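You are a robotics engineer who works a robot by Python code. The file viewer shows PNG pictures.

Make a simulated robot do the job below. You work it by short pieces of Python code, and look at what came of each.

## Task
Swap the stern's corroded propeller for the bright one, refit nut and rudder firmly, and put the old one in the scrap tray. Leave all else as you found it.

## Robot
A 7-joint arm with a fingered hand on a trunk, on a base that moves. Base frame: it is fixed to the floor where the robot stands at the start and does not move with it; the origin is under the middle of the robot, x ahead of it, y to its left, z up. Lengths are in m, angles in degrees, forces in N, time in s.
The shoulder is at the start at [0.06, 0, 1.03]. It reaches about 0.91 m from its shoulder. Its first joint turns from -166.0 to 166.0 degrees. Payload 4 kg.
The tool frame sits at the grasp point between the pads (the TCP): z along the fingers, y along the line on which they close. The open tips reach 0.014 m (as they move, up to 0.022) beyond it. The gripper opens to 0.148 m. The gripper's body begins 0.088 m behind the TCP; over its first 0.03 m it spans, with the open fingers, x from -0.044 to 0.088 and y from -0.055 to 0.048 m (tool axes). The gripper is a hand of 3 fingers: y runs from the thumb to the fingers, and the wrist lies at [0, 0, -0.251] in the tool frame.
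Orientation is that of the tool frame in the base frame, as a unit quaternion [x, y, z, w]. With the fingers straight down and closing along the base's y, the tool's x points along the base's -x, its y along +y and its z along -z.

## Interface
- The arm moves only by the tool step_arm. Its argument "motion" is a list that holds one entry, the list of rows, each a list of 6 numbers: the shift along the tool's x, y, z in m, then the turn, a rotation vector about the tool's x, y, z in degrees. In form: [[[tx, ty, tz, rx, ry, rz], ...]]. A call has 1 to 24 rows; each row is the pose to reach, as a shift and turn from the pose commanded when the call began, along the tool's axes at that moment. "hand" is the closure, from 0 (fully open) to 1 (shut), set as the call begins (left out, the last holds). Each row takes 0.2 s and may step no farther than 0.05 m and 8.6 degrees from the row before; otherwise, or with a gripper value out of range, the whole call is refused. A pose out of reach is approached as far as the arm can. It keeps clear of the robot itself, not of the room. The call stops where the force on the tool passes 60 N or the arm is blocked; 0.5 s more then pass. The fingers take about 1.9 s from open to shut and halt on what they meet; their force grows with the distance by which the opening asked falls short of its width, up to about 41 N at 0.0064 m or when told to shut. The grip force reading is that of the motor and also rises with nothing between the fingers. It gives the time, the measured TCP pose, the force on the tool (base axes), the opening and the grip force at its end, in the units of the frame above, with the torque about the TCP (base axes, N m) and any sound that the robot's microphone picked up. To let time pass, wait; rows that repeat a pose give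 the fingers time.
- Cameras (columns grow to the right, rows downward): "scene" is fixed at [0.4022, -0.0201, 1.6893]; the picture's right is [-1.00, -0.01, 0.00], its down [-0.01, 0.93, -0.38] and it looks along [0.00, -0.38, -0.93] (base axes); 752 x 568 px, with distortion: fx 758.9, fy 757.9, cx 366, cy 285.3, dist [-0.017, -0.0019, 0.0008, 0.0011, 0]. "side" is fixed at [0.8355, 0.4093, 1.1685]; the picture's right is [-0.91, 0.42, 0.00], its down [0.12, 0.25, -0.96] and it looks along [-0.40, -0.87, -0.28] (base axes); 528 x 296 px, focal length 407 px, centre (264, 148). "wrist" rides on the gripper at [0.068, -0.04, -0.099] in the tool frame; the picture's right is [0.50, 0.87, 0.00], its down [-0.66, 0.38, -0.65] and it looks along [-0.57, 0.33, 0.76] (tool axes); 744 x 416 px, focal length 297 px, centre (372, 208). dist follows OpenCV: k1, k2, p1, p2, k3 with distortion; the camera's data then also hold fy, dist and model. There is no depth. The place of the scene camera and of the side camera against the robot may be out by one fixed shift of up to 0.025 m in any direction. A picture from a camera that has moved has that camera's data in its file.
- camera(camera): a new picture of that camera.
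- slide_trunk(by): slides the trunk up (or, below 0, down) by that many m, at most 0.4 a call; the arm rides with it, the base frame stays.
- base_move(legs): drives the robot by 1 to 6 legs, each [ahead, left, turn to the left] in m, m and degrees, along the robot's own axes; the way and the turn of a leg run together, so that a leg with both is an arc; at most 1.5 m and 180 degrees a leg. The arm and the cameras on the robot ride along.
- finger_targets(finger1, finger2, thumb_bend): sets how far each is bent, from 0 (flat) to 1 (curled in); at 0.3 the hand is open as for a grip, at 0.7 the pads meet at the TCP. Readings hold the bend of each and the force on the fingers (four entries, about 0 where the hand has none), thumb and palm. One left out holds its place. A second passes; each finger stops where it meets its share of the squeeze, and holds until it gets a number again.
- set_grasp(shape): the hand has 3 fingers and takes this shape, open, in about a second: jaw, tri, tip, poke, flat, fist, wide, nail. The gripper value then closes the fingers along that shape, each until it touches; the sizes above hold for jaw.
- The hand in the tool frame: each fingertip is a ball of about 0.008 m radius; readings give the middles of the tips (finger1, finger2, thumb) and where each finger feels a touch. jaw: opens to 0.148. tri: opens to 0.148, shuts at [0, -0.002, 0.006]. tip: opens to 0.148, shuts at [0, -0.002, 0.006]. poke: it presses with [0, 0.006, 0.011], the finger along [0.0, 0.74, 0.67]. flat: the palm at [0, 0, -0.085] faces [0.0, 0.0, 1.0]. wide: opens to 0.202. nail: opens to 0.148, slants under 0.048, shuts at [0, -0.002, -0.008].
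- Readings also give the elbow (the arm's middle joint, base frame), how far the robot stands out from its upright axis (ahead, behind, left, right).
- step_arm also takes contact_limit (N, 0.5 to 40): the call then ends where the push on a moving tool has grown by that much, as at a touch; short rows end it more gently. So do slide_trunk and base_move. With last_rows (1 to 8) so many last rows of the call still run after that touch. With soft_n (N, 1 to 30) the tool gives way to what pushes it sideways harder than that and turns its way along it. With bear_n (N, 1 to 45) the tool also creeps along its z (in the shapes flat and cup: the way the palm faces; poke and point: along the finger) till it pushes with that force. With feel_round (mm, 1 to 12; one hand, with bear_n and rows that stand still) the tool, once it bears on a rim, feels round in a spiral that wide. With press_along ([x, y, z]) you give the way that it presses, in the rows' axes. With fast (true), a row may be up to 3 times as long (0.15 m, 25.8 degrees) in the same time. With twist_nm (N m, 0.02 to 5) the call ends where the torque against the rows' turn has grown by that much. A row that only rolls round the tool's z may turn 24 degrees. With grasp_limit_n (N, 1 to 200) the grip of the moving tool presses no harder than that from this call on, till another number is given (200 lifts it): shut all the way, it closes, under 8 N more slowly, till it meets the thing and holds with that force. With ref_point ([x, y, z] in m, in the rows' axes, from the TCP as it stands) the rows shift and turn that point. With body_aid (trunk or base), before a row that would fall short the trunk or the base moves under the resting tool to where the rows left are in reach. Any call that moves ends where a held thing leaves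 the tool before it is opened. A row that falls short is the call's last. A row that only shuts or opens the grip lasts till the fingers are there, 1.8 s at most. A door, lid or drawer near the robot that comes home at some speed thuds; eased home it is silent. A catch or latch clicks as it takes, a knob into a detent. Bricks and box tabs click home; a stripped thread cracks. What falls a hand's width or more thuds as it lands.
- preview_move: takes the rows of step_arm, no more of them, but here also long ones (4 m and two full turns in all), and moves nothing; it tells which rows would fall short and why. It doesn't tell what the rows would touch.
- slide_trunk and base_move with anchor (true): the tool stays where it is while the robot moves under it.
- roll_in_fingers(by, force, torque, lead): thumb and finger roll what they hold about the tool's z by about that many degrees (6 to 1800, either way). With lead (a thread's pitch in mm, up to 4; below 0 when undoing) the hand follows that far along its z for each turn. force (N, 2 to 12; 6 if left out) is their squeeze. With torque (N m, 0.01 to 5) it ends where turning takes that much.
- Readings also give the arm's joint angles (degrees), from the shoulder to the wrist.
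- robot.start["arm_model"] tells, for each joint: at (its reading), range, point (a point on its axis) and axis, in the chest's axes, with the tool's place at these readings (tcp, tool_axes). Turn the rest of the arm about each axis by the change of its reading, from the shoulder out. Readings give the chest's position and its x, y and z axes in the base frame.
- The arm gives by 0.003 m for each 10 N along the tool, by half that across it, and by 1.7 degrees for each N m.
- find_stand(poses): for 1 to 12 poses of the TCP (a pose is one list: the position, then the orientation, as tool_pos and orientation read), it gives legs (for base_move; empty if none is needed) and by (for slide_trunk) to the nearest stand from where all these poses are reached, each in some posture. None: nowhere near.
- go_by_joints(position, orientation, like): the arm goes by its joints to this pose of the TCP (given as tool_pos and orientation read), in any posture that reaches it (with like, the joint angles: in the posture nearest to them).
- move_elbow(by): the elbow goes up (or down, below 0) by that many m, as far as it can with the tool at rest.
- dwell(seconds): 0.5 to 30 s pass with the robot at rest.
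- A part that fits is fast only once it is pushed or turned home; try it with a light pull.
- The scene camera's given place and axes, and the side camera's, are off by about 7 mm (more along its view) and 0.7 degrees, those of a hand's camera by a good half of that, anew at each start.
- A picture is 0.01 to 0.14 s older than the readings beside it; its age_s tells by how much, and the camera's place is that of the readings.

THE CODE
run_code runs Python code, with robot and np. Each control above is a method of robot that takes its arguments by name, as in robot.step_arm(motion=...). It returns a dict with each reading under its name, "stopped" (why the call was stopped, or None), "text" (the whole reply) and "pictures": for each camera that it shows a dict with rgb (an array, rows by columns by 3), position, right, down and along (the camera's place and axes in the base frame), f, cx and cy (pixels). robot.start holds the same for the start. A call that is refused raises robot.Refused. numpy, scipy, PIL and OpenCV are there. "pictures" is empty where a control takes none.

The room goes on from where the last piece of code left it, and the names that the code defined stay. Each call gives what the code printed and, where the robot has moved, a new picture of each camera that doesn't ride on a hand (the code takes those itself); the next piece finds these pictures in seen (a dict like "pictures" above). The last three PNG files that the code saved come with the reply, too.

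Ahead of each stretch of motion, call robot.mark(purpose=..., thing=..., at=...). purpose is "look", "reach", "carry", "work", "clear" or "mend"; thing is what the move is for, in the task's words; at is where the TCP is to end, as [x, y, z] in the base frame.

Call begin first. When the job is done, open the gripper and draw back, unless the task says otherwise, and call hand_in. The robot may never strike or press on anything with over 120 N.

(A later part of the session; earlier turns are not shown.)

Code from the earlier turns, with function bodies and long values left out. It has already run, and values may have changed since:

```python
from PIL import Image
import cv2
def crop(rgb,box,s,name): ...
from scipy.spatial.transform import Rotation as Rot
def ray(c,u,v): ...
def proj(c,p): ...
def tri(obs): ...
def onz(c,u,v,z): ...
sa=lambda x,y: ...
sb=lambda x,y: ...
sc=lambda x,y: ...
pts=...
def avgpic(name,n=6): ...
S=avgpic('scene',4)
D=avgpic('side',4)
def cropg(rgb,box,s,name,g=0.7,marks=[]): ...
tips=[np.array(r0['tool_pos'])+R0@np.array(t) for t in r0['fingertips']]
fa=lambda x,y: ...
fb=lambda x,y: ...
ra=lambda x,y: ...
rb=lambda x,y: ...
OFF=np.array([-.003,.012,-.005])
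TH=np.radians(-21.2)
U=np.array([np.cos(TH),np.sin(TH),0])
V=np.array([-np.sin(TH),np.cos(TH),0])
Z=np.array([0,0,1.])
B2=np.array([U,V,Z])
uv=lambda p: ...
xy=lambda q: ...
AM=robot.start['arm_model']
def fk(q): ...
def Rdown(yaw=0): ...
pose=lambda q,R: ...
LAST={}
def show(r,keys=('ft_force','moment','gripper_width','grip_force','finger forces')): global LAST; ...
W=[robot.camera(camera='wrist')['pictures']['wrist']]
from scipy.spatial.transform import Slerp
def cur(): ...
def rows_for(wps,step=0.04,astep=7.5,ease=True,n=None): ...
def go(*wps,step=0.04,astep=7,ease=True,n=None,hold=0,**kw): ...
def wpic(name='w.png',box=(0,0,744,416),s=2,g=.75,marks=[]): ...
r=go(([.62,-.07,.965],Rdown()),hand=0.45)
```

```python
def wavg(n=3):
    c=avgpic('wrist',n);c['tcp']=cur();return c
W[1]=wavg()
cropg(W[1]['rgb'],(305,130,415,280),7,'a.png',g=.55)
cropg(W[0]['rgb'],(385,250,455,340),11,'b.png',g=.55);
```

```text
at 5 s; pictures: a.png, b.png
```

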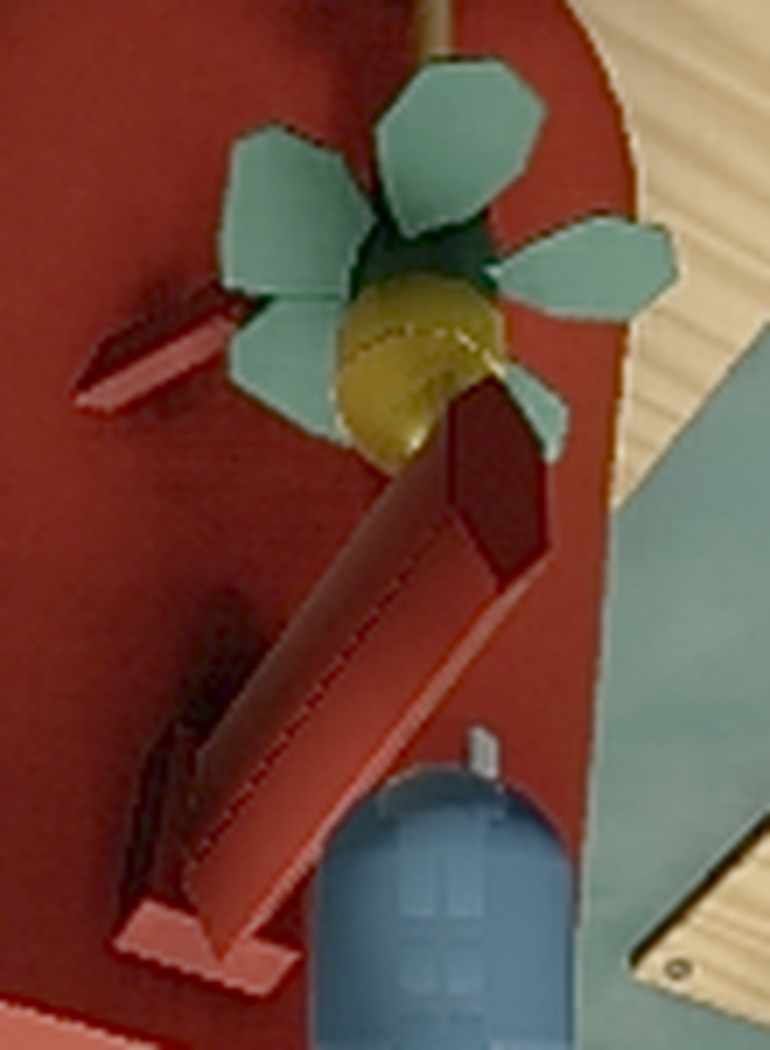

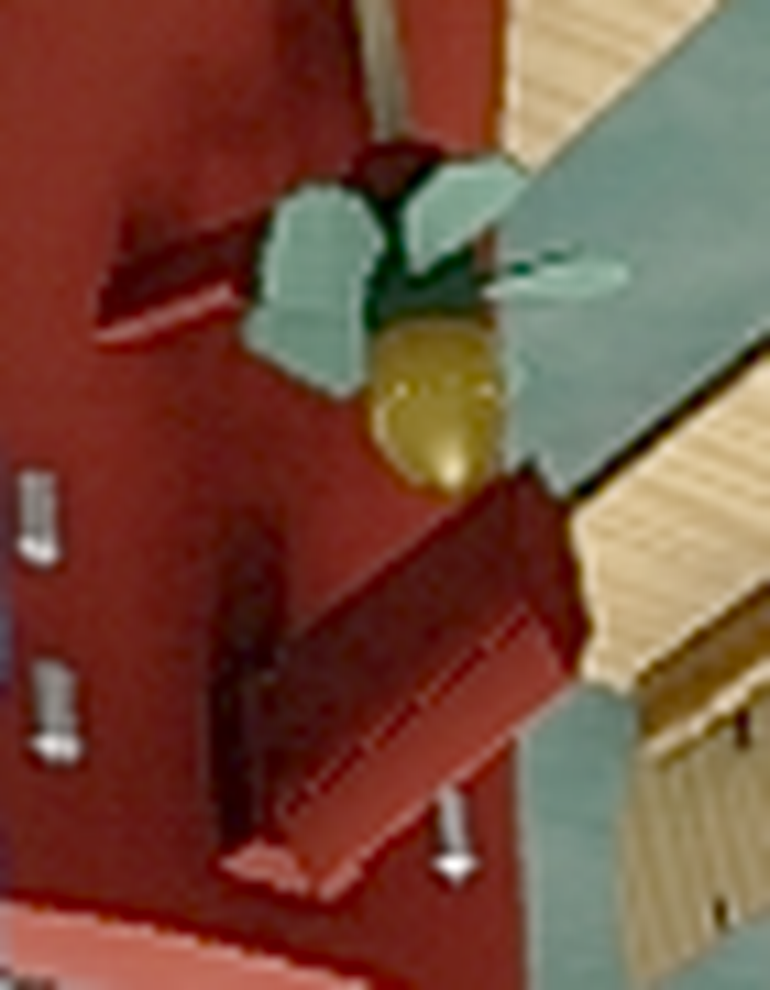

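```python
from scipy.optimize import least_squares
def blob(c,u,v,r):
    a=c['rgb'].astype(float)
    for it in range(4):
        x0,y0=int(round(u)),int(round(v));R=int(np.ceil(r))+1
        p=a[y0-R:y0+R+1,x0-R:x0+R+1];yy,xx=np.mgrid[y0-R:y0+R+1,x0-R:x0+R+1]
        d=np.hypot(xx-u,yy-v);ch=p[...,0]-p[...,2]
        ref=np.median(ch[(d>r-.7)&(d<r+.7)]);w=np.clip(ref*.85-ch,0,None)*(d<r)
        u,v=(w*xx).sum()/w.sum(),(w*yy).sum()/w.sum()
    return u,v
CAM={'S':S,'D':D,0:W[0],1:W[1]}
OBS=[] # name, cam, u, v, sigma
def add(n,k,u,v,s=.5,r=None):
    if r: u,v=blob(CAM[k],u,v,r)
    OBS.append((n,k,u,v,s))
h=lambda x,y:(x/2-.5,y/2-.5)
for n,q in dict(pff=(600,292),pnf=(742,358),pfb=(532,444),pnb=(654,488),sff=(770,423),snf=(911,479),sfb=(705,506),kf=(1003,487),fr=(913,572)).items(): add(n,0,*h(*q),.5,3)
for n,q in dict(sff=(612,133),snf=(870,280),sfb=(532,332),pnb=(204,188),kb=(935,379),fr=(880,461)).items(): add(n,1,*h(*q),.5,5 if n in('sff','snf','pnb') else 3.5)
for n,q in dict(snf=sa(641,889),sff=sa(876,414),snb=sa(249,726),pnf=sc(748,749),pff=sc(937,350),pfb=sc(332,131),pnb=sc(122,511),kb=(0,119,486.5),kf=(0,178.5,512.5),fr=(0,51.5,475.7)).items(): add(n,'S',*q[1:],.4,4.2)
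for n,q in dict(snf=sb(767,849),sff=sb(790,569),snb=sb(287,862),pnf=sb(919,502),pff=sb(917,368)).items(): add(n,'D',*q[1:],.5)
w1=lambda x,y:(305+x/7-.5,130+y/7-.5); w0=lambda x,y:(385+x/11-.5,250+y/11-.5)
add('r_tt',1,*w1(501,590));add('r_tt',0,*w0(578,680),.8);add('r_tt','S',*ra(712,396)[1:],.8);add('r_tt','D',*rb(608,104)[1:],.8)
add('r_rt',1,*w1(220,962));add('r_rt',0,*w0(322,898),.8);add('r_rt','S',*ra(185,190)[1:],.8);add('r_rt','D',*rb(197,102)[1:],.8)
add('r_tb',1,*w1(492,375));add('r_tb',0,*w0(528,460),.8);add('r_tb','D',*rb(608,320)[1:],1.)
add('r_t+u',1,*w1(549,548));add('r_t+u','S',*ra(704,478)[1:],.8);add('r_t+u','D',*rb(608,172)[1:],.8)
add('r_t-u',1,*w1(452,510));add('r_t-u',0,*w0(533,608),.8);add('r_t-u','S',*ra(738,375)[1:],.8)
add('k-o',1,*w1(147,900));add('k-o','S',*ra(234,122)[1:],.8)
add('k-i',1,*w1(110,945));add('k-i','S',*ra(165,92)[1:],.8)
add('k+o',1,*w1(300,957));add('k+o','S',*ra(148,278)[1:],.8);add('k+o','D',*rb(190,155)[1:],.8)
add('newtop','S',*sc(733,358)[1:]);add('newtop',0,*h(613,365),.6);add('newtop','D',*sb(806,358)[1:],1)
FIX={}
for i,(t,o) in enumerate(zip(tips,[(fa(763,660),fb(1556,594)),(fa(101,647),fb(1145,622)),(fa(362,152),fb(1045,557))])):
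    FIX['tip%d'%i]=t;add('tip%d'%i,'S',*o[0][1:],2.5);add('tip%d'%i,'D',*o[1][1:],1.2)
def corr(c,d):
    c=dict(c);M=np.array([c['right'],c['down'],c['along']]).T
    uu,_,vt=np.linalg.svd(M);M=uu@vt
    c['position']=np.array(c['position'])+M@d[:3];M=M@Rot.from_rotvec(d[3:6]).as_matrix();c['right'],c['down'],c['along']=M.T;return c
DEL={'S':np.zeros(6),'D':np.zeros(6),'W':np.zeros(6)}
def cc(k): return corr(CAM[k],DEL[k if k in('S','D') else 'W'])
def BA(verbose=True):
    names=sorted({o[0] for o in OBS if o[0] not in FIX and sum(p[0]==o[0] for p in OBS)>1})
    x0=np.concatenate([DEL['S'],DEL['D'],DEL['W']]+[tri([(cc(o[1]),o[2],o[3]) for o in OBS if o[0]==n])[0] for n in names])
    ob=[o for o in OBS if o[0] in names or o[0] in FIX]
    def res(x):
        d={'S':x[:6],'D':x[6:12],'W':x[12:18]};cs={k:corr(c,d[k if k in('S','D') else 'W']) for k,c in CAM.items()}
        X=dict(zip(names,x[18:].reshape(-1,3)));X.update(FIX)
        r=[(proj(cs[k],X[n])-[u,v])/s for n,k,u,v,s in ob]
        ds=cs['S']['position']-S['position'];dd=cs['D']['position']-D['position']
        return np.concatenate(r+[(ds-dd)/.008,(ds+dd)/2/.015,x[3:6]/.009,x[9:12]/.009,x[12:15]/.0025,x[15:18]/.005])
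    so=least_squares(res,x0,loss='soft_l1',x_scale=.001);x=so.x
    DEL.update(S=x[:6],D=x[6:12],W=x[12:18])
    X=dict(zip(names,[uv(p) for p in x[18:].reshape(-1,3)]))
    cov=np.linalg.inv(so.jac.T@so.jac);sd=np.sqrt(np.diag(cov))
    if verbose:
        for k in DEL: print(k,DEL[k][:3]*1000,np.degrees(DEL[k][3:]))
        for i,n in enumerate(names): print(n,X[n],(sd[18+3*i:21+3*i]*1000).round(1))
        rr=so.fun[:2*len(ob)].reshape(-1,2)
        print([(o[0],o[1],(e*o[4]).round(1)) for o,e in zip(ob,rr) if np.abs(e).max()>1.8])
    return X
X=BA()
```

```text
S [12.0108  9.5277  3.8437] [-0.183  -0.5593  0.1459]
D [12.1809  5.7028  3.7371] [ 0.1242 -0.0481  0.3299]
W [-0.8898  1.1897  3.1985] [-0.0328  0.5163 -0.0023]
fr [0.7904 0.1548 0.726 ] [3.6 2.5 4.6]
k+o [ 0.7282 -0.029   0.9134] [2.6 2.  3. ]
k-i [ 0.7374 -0.0487  0.913 ] [2.7 2.  3.1]
k-o [ 0.7286 -0.0482  0.9126] [2.7 2.  3.1]
kb [0.7029 0.1347 0.7329] [2.9 2.3 4. ]
kf [0.621  0.1346 0.7327] [2.5 2.4 4.2]
newtop [ 0.6619 -0.2798  0.7508] [2.4 2.6 3.5]
pfb [ 0.8014 -0.3077  0.7443] [3.  3.4 4.2]
pff [ 0.615  -0.3116  0.7321] [2.3 2.6 3.3]
pnb [ 0.7095 -0.2146  0.8344] [2.4 2.9 3.8]
pnf [ 0.6155 -0.1814  0.7309] [2.2 2.4 3.2]
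r_rt [ 0.7276 -0.0388  0.9184] [2.5 2.  3. ]
r_t+u [ 0.6651 -0.0336  0.9072] [2.3 1.9 3. ]
r_t-u [ 0.6661 -0.0443  0.9067] [2.4 1.9 3.2]
r_tb [ 0.6662 -0.0393  0.8806] [2.4 2.  3.2]
r_tt [ 0.6649 -0.0394  0.9168] [2.3 1.9 2.9]
sfb [ 0.795  -0.121   0.7466] [14.2  6.8 20.3]
sff [ 0.6633 -0.1231  0.7354] [2.4 2.4 3.5]
snb [0.8043 0.047  0.7363] [3.  2.6 4.3]
snf [0.6637 0.0472 0.7343] [2.4 2.2 3.7]
[('pfb', 0, array([ 1.9, -0.3])), ('snf', 0, array([-1.1, -1.1])), ('sfb', 0, array([ 4.3, -1.8])), ('fr', 0, array([0.5, 2.2])), ('sff', 1, array([-0.9, -1.3])), ('pnb', 1, array([46.3,  0.1])), ('fr', 1, array([-1.4, -0.3])), ('pnb', 'S', array([ 59.6, -31. ]))]
at 5 s; pictures: none, as the robot has not moved
```

```python
def mosaic(obs,name='a.png',R=9,s=8,cols=9):
    ims=[]
    for n,k,u,v,sg in obs:
        x0,y0=int(round(u))-R,int(round(v))-R
        im=cropg(CAM[k]['rgb'],(x0,y0,x0+2*R+1,y0+2*R+1),s,None,.7,marks=[(u,v)]);cv2.putText(im,f'{n} {k}',(2,14),0,.5,(255,255,255),1);ims.append(im)
    while len(ims)%cols: ims.append(ims[0]*0)
    Image.fromarray(np.vstack([np.hstack(ims[i:i+cols]) for i in range(0,len(ims),cols)])).save(name)
mosaic(OBS[:52])
```

```text
at 5 s; pictures: a.png
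```

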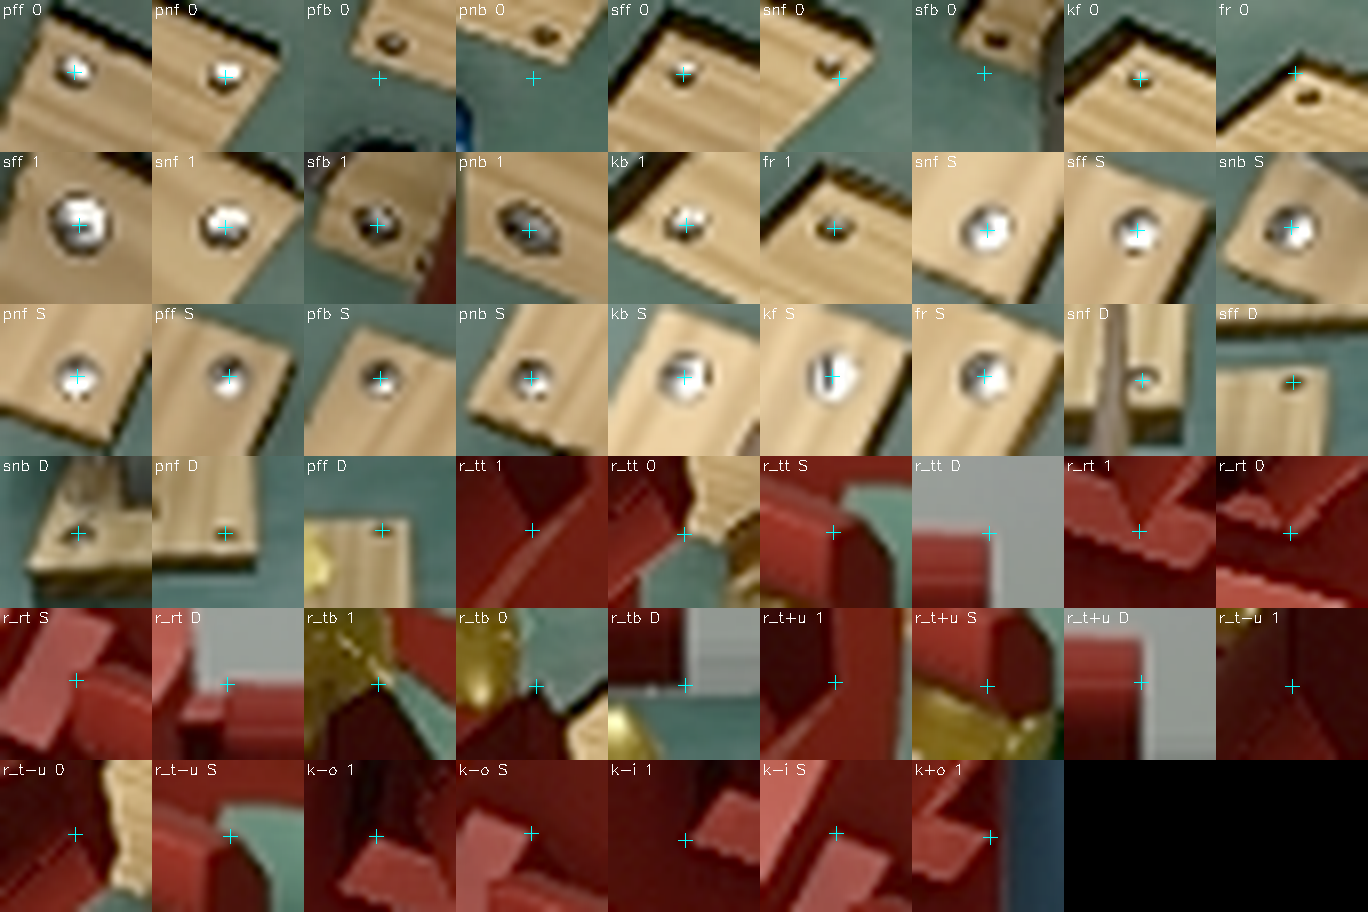

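```python
fix={('pfb',0):(12/8,-35/8),('pnb',0):(13/8,-42/8),('sfb',0):(11/8,-33/8),('fr',0):(13/8,24/8),('snf',0):(-9/8,-10/8)}
for i,o in enumerate(OBS):
    if (o[0],o[1]) in fix: d=fix[(o[0],o[1])];OBS[i]=(o[0],o[1],o[2]+d[0],o[3]+d[1],o[4])
    if (o[0],o[1])==('pnb',1): OBS[i]=('pfb',)+o[1:]
X=BA()
```

```text
S [6.243  9.7974 3.7215] [-0.2065 -0.1812 -0.1801]
D [15.0386  6.1561 -0.8971] [-0.0315 -0.23   -0.0417]
W [1.2685 0.1991 0.3963] [ 0.2321  0.2195 -0.1643]
fr [0.7875 0.1557 0.7241] [2.7 2.2 3.2]
k+o [ 0.7287 -0.0279  0.9106] [2.1 1.9 2.5]
k-i [ 0.7379 -0.0481  0.9105] [2.3 1.9 2.6]
k-o [ 0.729  -0.0476  0.91  ] [2.3 1.9 2.6]
kb [0.7013 0.1355 0.7286] [2.4 2.1 3.2]
kf [0.6197 0.1352 0.7274] [2.2 2.1 3.4]
newtop [ 0.6626 -0.2814  0.7449] [2.  2.5 2.8]
pfb [ 0.8075 -0.3136  0.7259] [2.2 2.7 3. ]
pff [ 0.6154 -0.3138  0.7259] [2.  2.4 2.5]
pnb [ 0.8066 -0.1816  0.7266] [2.3 2.5 3.2]
pnf [ 0.6152 -0.1823  0.7257] [1.9 2.3 2.6]
r_rt [ 0.7281 -0.0379  0.9157] [2.1 1.9 2.5]
r_t+u [ 0.6648 -0.0323  0.9038] [2.  1.8 2.5]
r_t-u [ 0.666  -0.0432  0.9031] [2.2 1.9 2.8]
r_tb [ 0.6656 -0.0385  0.877 ] [2.1 1.9 2.7]
r_tt [ 0.6647 -0.0382  0.9136] [2.  1.8 2.4]
sfb [ 0.8061 -0.1239  0.728 ] [3.  2.5 4. ]
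sff [ 0.6628 -0.1242  0.7296] [1.9 2.3 2.7]
snb [0.8041 0.0477 0.7298] [2.4 2.4 3.5]
snf [0.6626 0.0474 0.7286] [2.  2.1 2.9]
[]
at 5 s; pictures: none, as the robot has not moved
```

```python
robot.mark(purpose='reach',thing='rudder',at=list(xy([.690,-.034,.905])))
r=go(([.675,-.040,.950],Rdown()),([.690,-.034,.932],Rdown()),step=.025,hand=0.70)
print(r['fingertips'])
def wshot(n=2):
    c=wavg(n);W.append(c);k=len(W)-1;CAM[k]=c;print('W',k);return k
def view(k,box=(0,0,744,416),s=2,name='w.png',g=.65,marks=[]):
    return cropg(CAM[k]['rgb'],box,s,name,g,marks=[proj(cc(k),xy(m)) for m in marks])
def tipsw(r=None):
    r=r or LAST;R=Rot.from_quat(r['orientation']).as_matrix();return [uv(np.array(r['tool_pos'])+R@np.array(t)) for t in r['fingertips']]
k=wshot();view(k);view(k,(260,100,500,330),5,'a.png',marks=[X[n] for n in X if n[0] in 'rk']+tipsw());print(tipsw())
```

```text
t 6.3 uvz [ 0.6907 -0.034   0.9329] rot [ 0.5 -0.   0.3] F [ 0.7 -0.6  0. ] M [0.03 0.02 0.  ] w 0.0433 g 0.0 [0.0, 0.1, 0.0, 0.0, 0.0, 0.0] stop: None
[[0.0256, 0.0146, 0.0066], [-0.0264, 0.0151, 0.0059], [0.0, -0.0298, 0.006]]
W 2
[array([ 0.665 , -0.0195,  0.9264]), array([ 0.717 , -0.0187,  0.9271]), array([ 0.6908, -0.0638,  0.9267])]
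at 6 s; pictures: scene, side, w.png, a.png
```

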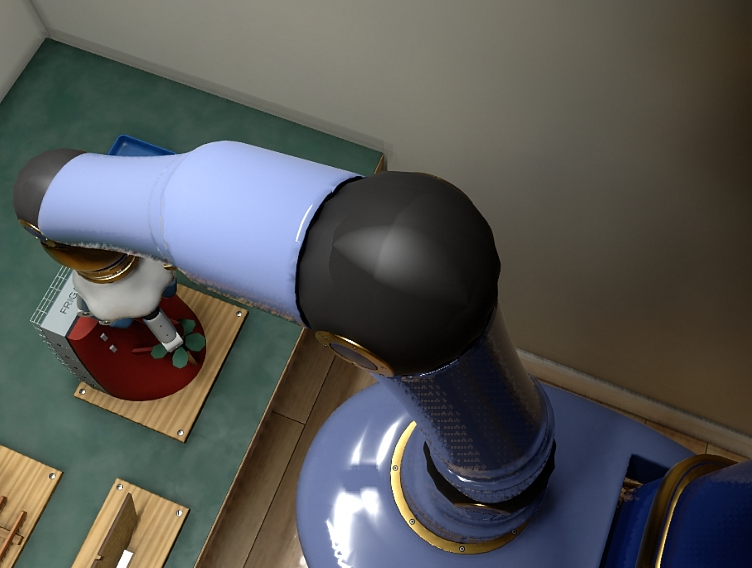

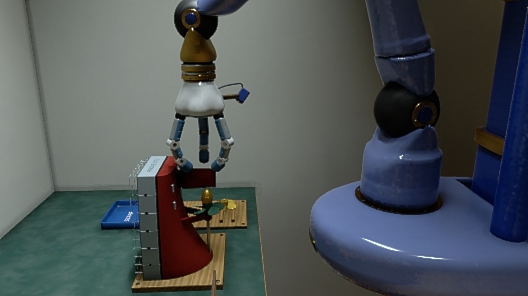

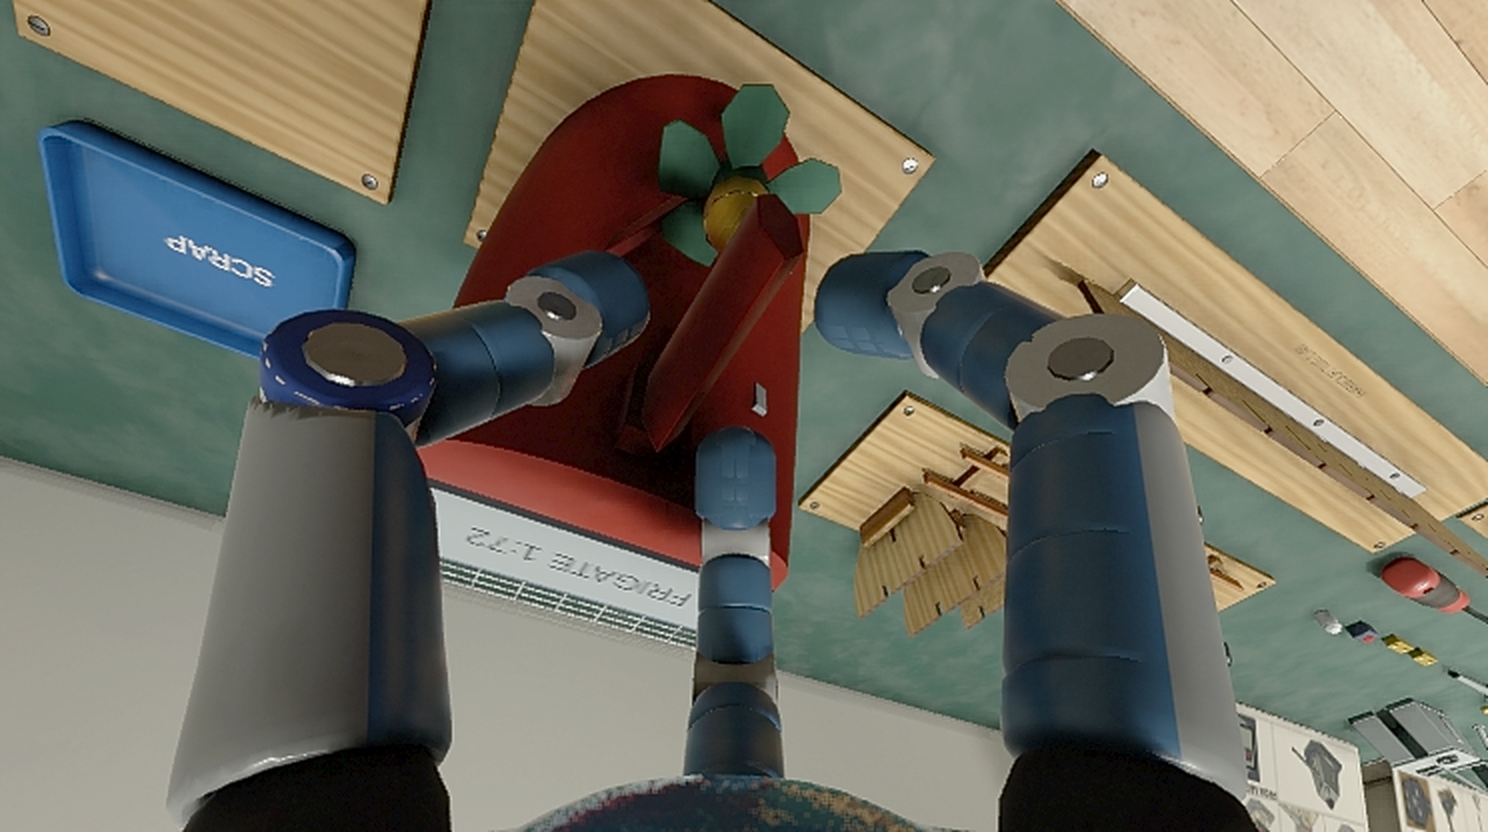

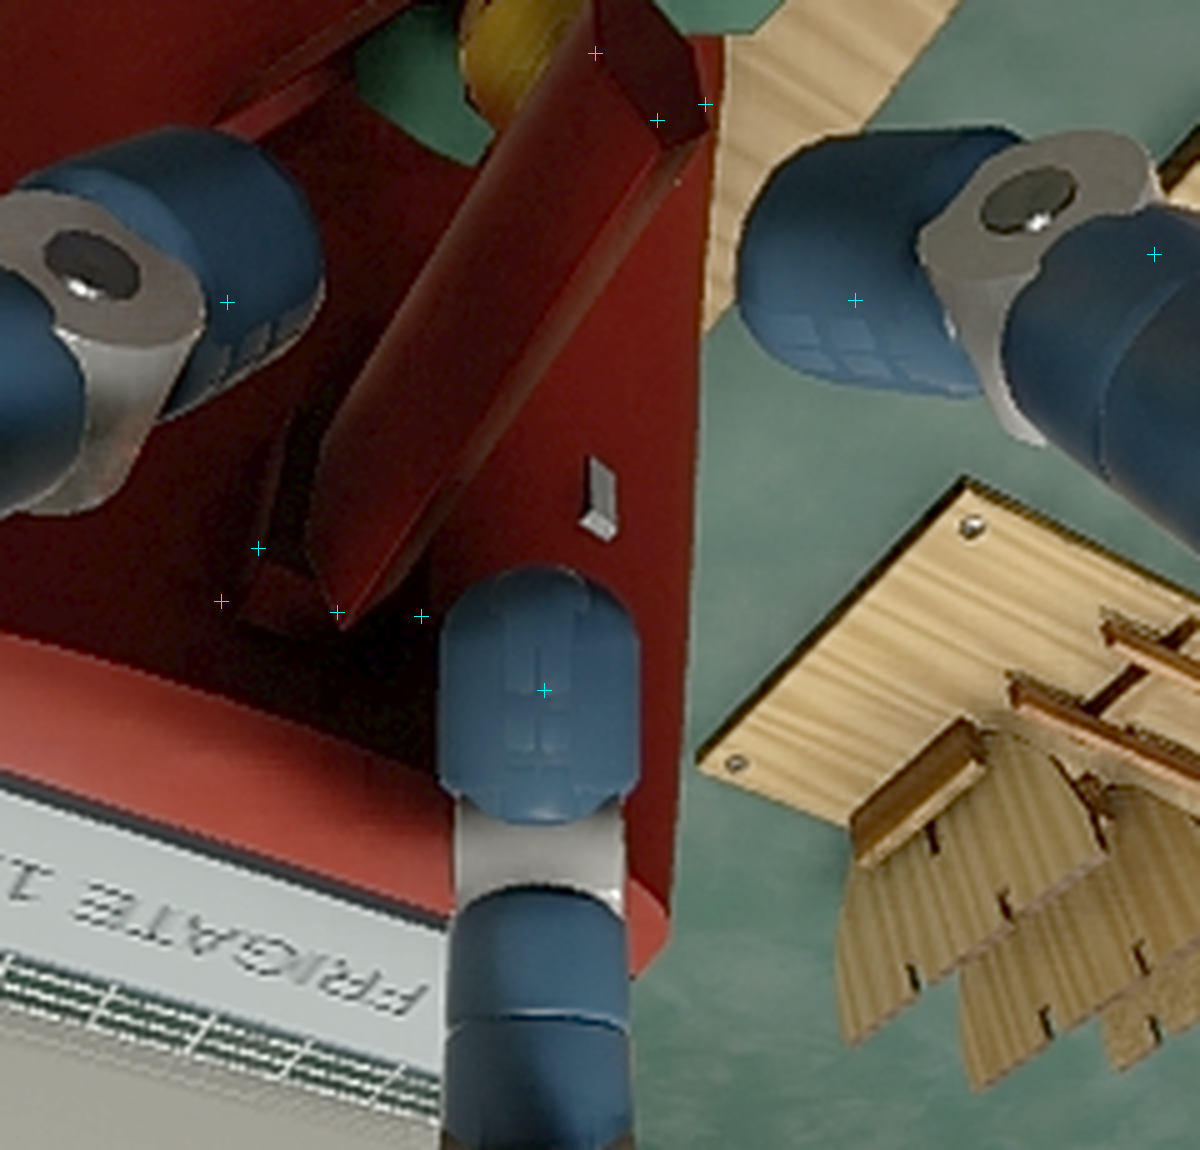

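```python
w2=lambda x,y:(260+x/5-.5,100+y/5-.5)
for n,q in dict(pfb=(38,26),pnb=(369,182),snf=(909,165),kf=(1100,179),fr=(908,410)).items(): add(n,2,*h(*q),.6,{'pfb':6.5,'pnb':5,'snf':5,'kf':5,'fr':3.2}[n])
add('r_tt',2,*w2(664,151),.7);add('r_t+u',2,*w2(709,130),.7);add('r_t-u',2,*w2(592,66),1);add('r_rt',2,*w2(344,629),.7);add('r_tb',2,*h(770,192),.8)
add('fr2',2,*h(813,505),.7);add('fr2',1,*h(803,537),.7)
for i,q in enumerate([(865,260),(540,667),(207,250)]):
    FIX['t2_%d'%i]=xy(tipsw()[i]);add('t2_%d'%i,2,*w2(*q),4)
X=BA()
view(2,(260,70,500,300),5,'a.png',marks=[X[n] for n in X if n[0] in 'rk']+tipsw())
def side(name='b.png',box=(150,110,260,240),s=8,marks=[]):
    c=robot.camera(camera='side')['pictures']['side'];cropg(c['rgb'],box,s,name,.65,marks=[proj(cc('D'),xy(m)) for m in marks]);return c
side(marks=tipsw());
```

```text
S [ 5.5139 13.8267 -3.1765] [ 0.0652 -0.3369 -0.2894]
D [13.4237 10.3988 -8.136 ] [ 0.244  -0.3335  0.1139]
W [2.0316 2.6901 0.2583] [ 0.0836  0.0704 -0.4626]
fr [0.7921 0.1596 0.7235] [2.  1.4 2.7]
fr2 [0.9143 0.1663 0.715 ] [24.5  7.7 21. ]
k+o [ 0.7331 -0.0252  0.9106] [1.7 1.1 2. ]
k-i [ 0.7428 -0.0456  0.9104] [2.  1.1 2.2]
k-o [ 0.7338 -0.0451  0.9098] [1.9 1.1 2.2]
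kb [0.7056 0.139  0.7265] [1.8 1.5 2.9]
kf [0.6229 0.1385 0.727 ] [1.4 1.5 2.5]
newtop [ 0.6671 -0.2805  0.7462] [1.6 1.7 2.4]
pfb [ 0.8136 -0.3131  0.7271] [1.7 1.9 2.6]
pff [ 0.6198 -0.3132  0.7271] [1.5 1.7 2.2]
pnb [ 0.812  -0.1797  0.728 ] [1.7 1.7 2.7]
pnf [ 0.6194 -0.1811  0.7261] [1.4 1.6 2. ]
r_rt [ 0.7325 -0.0348  0.9163] [1.7 1.1 2. ]
r_t+u [ 0.6689 -0.0292  0.9033] [1.5 1.1 2.2]
r_t-u [ 0.6694 -0.0411  0.9032] [1.5 1.1 2.1]
r_tb [ 0.669  -0.0366  0.8771] [1.4 1.1 2.1]
r_tt [ 0.6687 -0.035   0.9136] [1.6 1.1 2. ]
sfb [ 0.8086 -0.1228  0.7314] [2.8 1.7 3.6]
sff [ 0.6671 -0.1231  0.7294] [1.5 1.5 2.2]
snb [0.809  0.0509 0.7297] [1.8 1.6 2.8]
snf [0.6667 0.0502 0.7276] [1.4 1.4 2.3]
[('pfb', 1, array([0.9, 1.1])), ('r_tt', 1, array([0.7, 0.9])), ('r_tt', 2, array([-0.8, -1.6]))]
at 6 s; pictures: a.png, b.png
```

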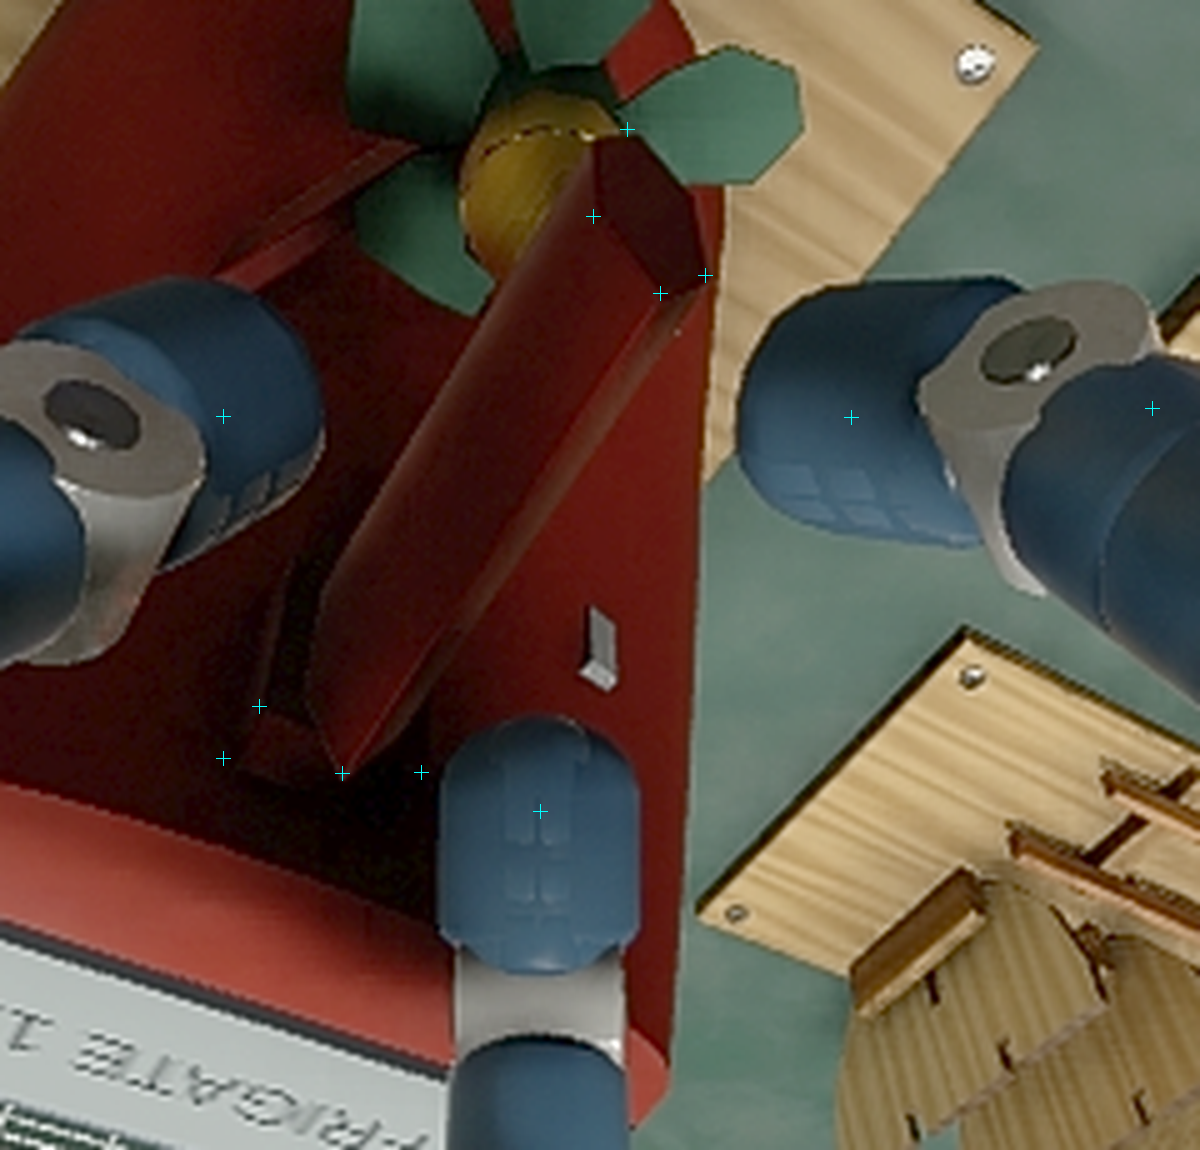

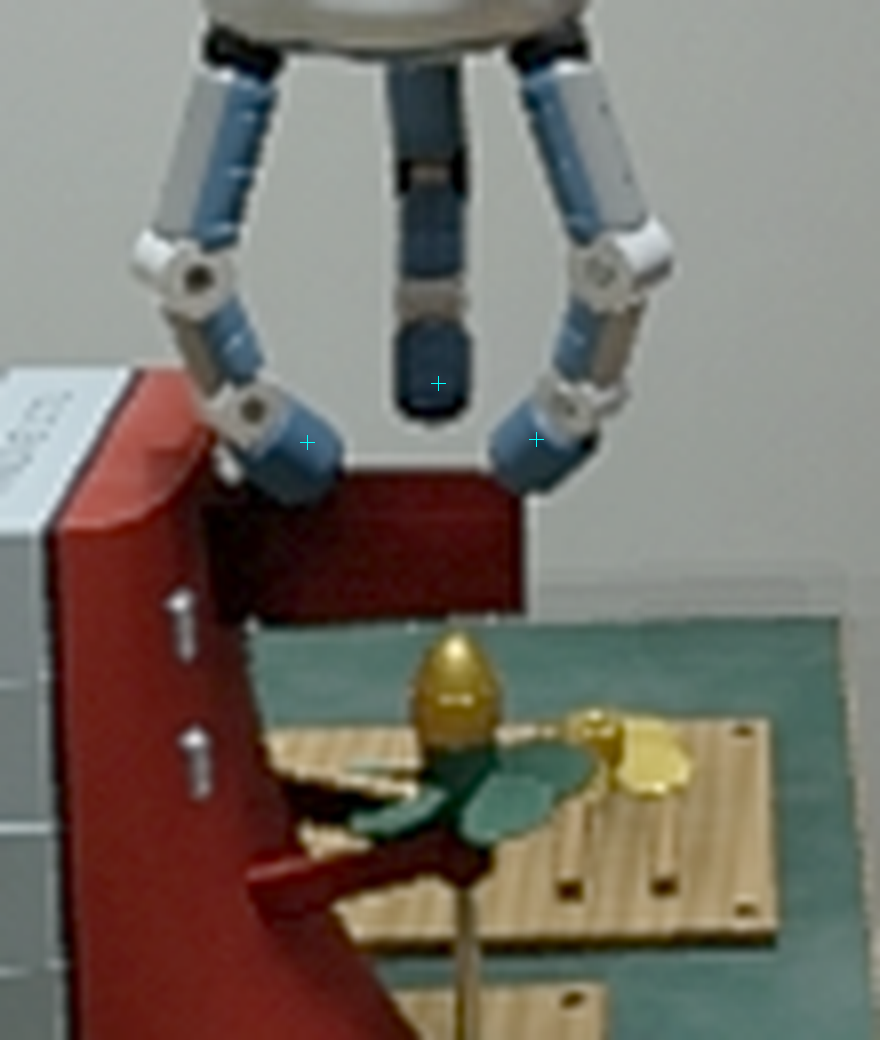

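```python
r=go(([.693,-.0313,.904],Rdown()),step=.008,hand=0.77,contact_limit=6)
if r['stopped'] is None:
    r=show(robot.step_arm(motion=[[[0]*6]*3],hand=1,grasp_limit_n=25))
print(r['text'])
k=wshot();view(k,(230,60,510,320),4,'a.png',marks=tipsw());print(tipsw());side();
```

```text
t 7.9 uvz [ 0.6921 -0.0312  0.9028] rot [ 0.  -0.2 -0. ] F [-0.7 -0.3  0.5] M [-0.02  0.   -0.01] w 0.0335 g 0.0 [0.0, 0.0, 0.0, 0.1, 0.0, 0.0] stop: None
t 9.6 uvz [ 0.6929 -0.0293  0.902 ] rot [ 0.  -0.2 -0. ] F [ 1.8  1.9 -0.7] M [-0.02 -0.04 -0.01] w 0.0124 g 21.7 [0.9, 3.5, 0.0, 0.0, 1.9, 0.0] stop: None
time_s: 9.6
tool_pos: [0.6354, -0.2779, 0.902]
orientation: [0.184, 0.983, 0.0, 0.002]
ft_force: [2.4, 1.1, -0.7]
mean force: [0.61, 0.61, 0.25]
moment: [-0.03, -0.03, -0.01]
gripper_width: 0.0124
grip_force: 21.7
shape: jaw
bend: [0.66, 0.68, 0.65]
finger forces: [0.9, 3.5, 0.0, 0.0, 1.9, 0.0]
fingertips: [[0.0126, 0.0079, 0.0058], [-0.0069, 0.0079, 0.0077], [0.0007, -0.0176, 0.0057]]
touch: [[0.0138, 0.0011, 0.0061], [-0.0069, 0.001, 0.0078], [0.0001, -0.0103, 0.006]]
joint angles: [-13.3, 13.3, -17.2, 120.8, 5.4, 46.4, -97.8]
elbow: [0.4038, -0.1557, 1.3489]
joints allow a turn about the tool's z of: [320.0, -80.0]
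trunk travel left (down, up): [-0.465, 0.125]
robot x, y, heading: [0.2387, -0.1036, -21.7]
stands out: [0.481, 0.325, 0.318, 0.306]
chest position: [0.2405, -0.1054, 1.0297]
chest axes: [[0.9283, -0.3719, -0.0001], [0.3719, 0.9283, -0.0003], [0.0002, 0.0002, 1.0]]
W 3
[array([ 0.6803, -0.0214,  0.8962]), array([ 0.6998, -0.0214,  0.8943]), array([ 0.6922, -0.0469,  0.8963])]
at 10 s; pictures: scene, side, a.png, b.png
```

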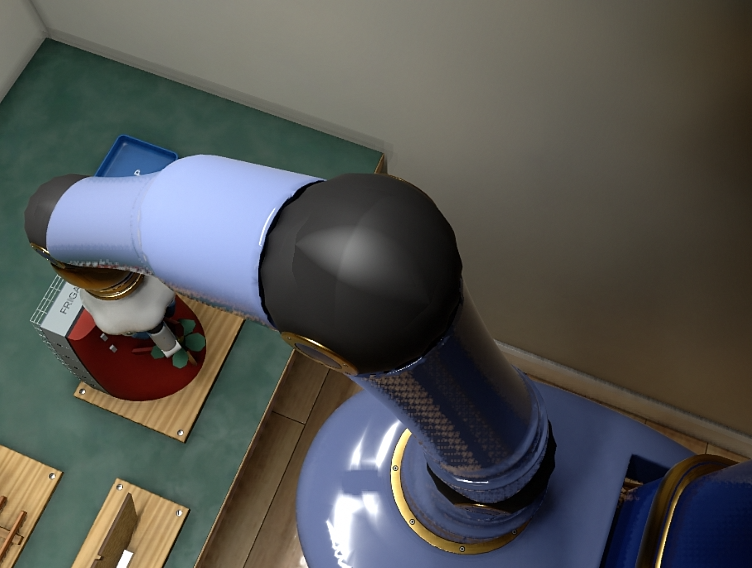

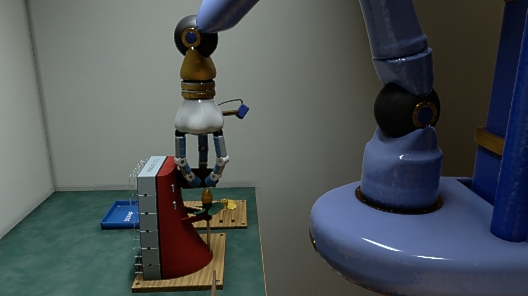

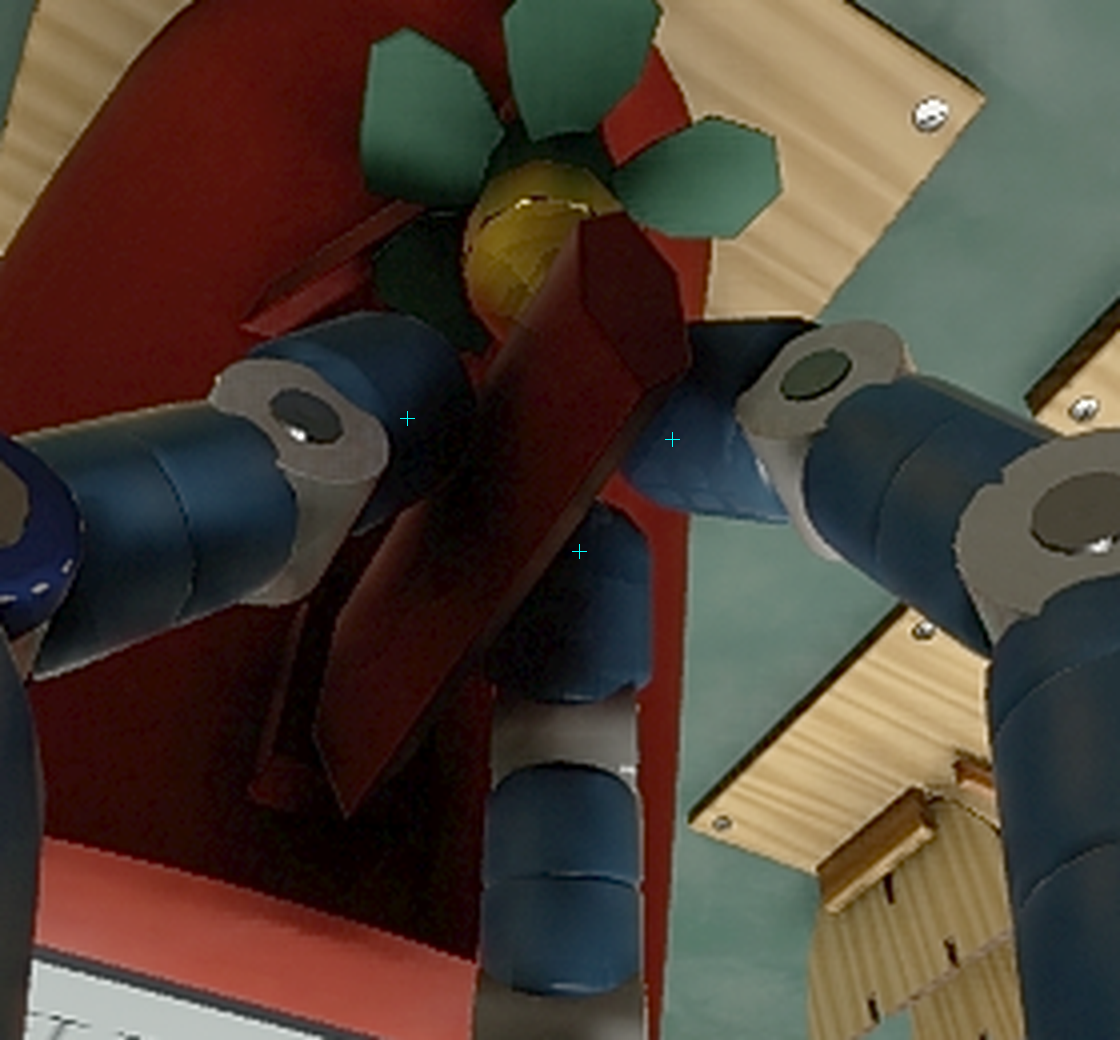

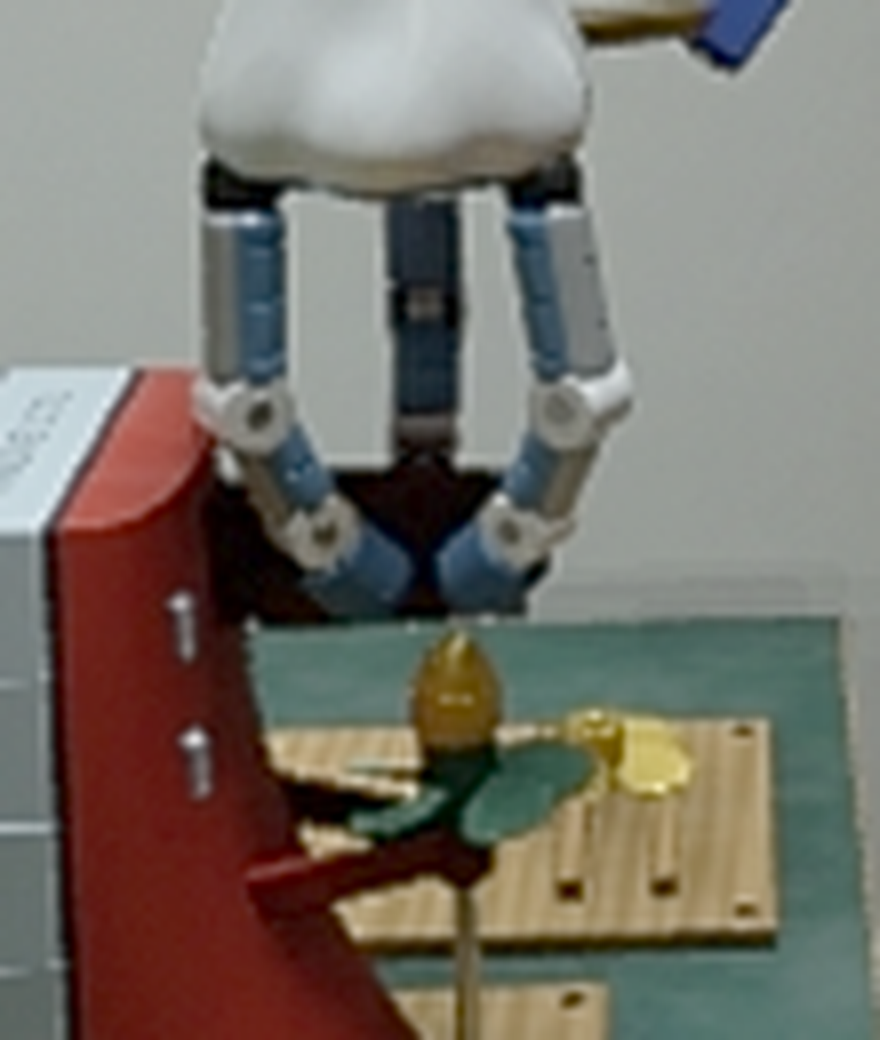

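```python
r=show(robot.dwell(seconds=0.5));print(r['fingertips'],r['touch'],r['bend'])
```

```text
t 10.1 uvz [ 0.6926 -0.0297  0.9016] rot [ 0.  -0.2 -0.1] F [0.1 2.2 0. ] M [ 0.02  0.02 -0.03] w 0.0133 g 24.5 [20.8, 23.0, 0.0, 0.0, 23.1, 0.1] stop: None
[[0.0065, 0.0057, 0.0029], [-0.0031, 0.0061, 0.005], [0.0, -0.0147, 0.005]] [[0.0049, 0.0046, 0.0038], [-0.0004, 0.0028, 0.0037], [-0.0002, -0.011, 0.0052]] [0.71, 0.71, 0.65]
at 10 s; pictures: scene, side
```

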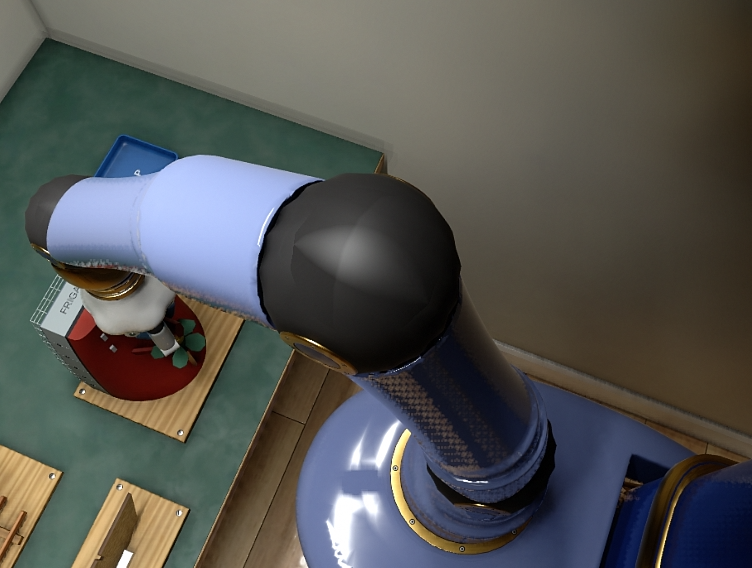

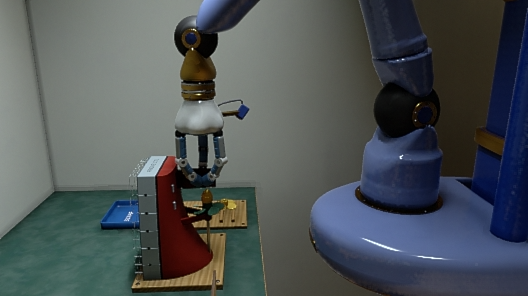

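```python
SEAT=cur();SEATr=LAST
kseat=wshot(3);Dseat=avgpic('side',3)
robot.mark(purpose='work',thing='rudder',at=list(xy(SEAT[0]-[.03,0,0])))
r=go((SEAT[0]-[.03,0,0],None),step=.005,contact_limit=18)
print(r['text'])
k=wshot();a=view(kseat,(230,60,510,320),3,None);b=view(k,(230,60,510,320),3,None);Image.fromarray(np.hstack([a,b])).save('a.png');side();
```

```text
W 4
t 12.2 uvz [ 0.6638 -0.0306  0.9035] rot [ 0.  -0.2 -0.1] F [-0.1 -0.1  0. ] M [-0.01  0.04 -0.02] w 0.0133 g 24.7 [0.1, 26.1, 0.0, 0.1, 26.5, 0.1] stop: None
   heard: pop
time_s: 12.2
tool_pos: [0.6078, -0.2686, 0.9035]
orientation: [0.185, 0.983, 0.0, 0.002]
ft_force: [-0.1, -0.1, 0.0]
moment: [0.0, 0.04, -0.02]
gripper_width: 0.0133
grip_force: 24.7
shape: jaw
bend: [0.71, 0.71, 0.65]
finger forces: [0.1, 26.1, 0.0, 0.1, 26.5, 0.1]
fingertips: [[0.0065, 0.0057, 0.0029], [-0.0037, 0.0064, 0.0052], [0.0005, -0.0153, 0.0042]]
touch: [-, [-0.0014, 0.0026, 0.0049], [-0.0003, -0.0107, 0.005]]
joint angles: [-13.7, 8.8, -17.4, 126.7, 3.7, 44.8, -96.7]
elbow: [0.382, -0.149, 1.354]
joints allow a turn about the tool's z of: [330.0, -80.0]
trunk travel left (down, up): [-0.465, 0.125]
robot x, y, heading: [0.2387, -0.1036, -21.7]
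stands out: [0.451, 0.325, 0.318, 0.306]
chest position: [0.2404, -0.1056, 1.0297]
chest axes: [[0.9282, -0.372, -0.0001], [0.372, 0.9282, -0.0001], [0.0002, 0.0, 1.0]]
heard: pop
W 5
at 12 s; pictures: scene, side, a.png, b.png
```

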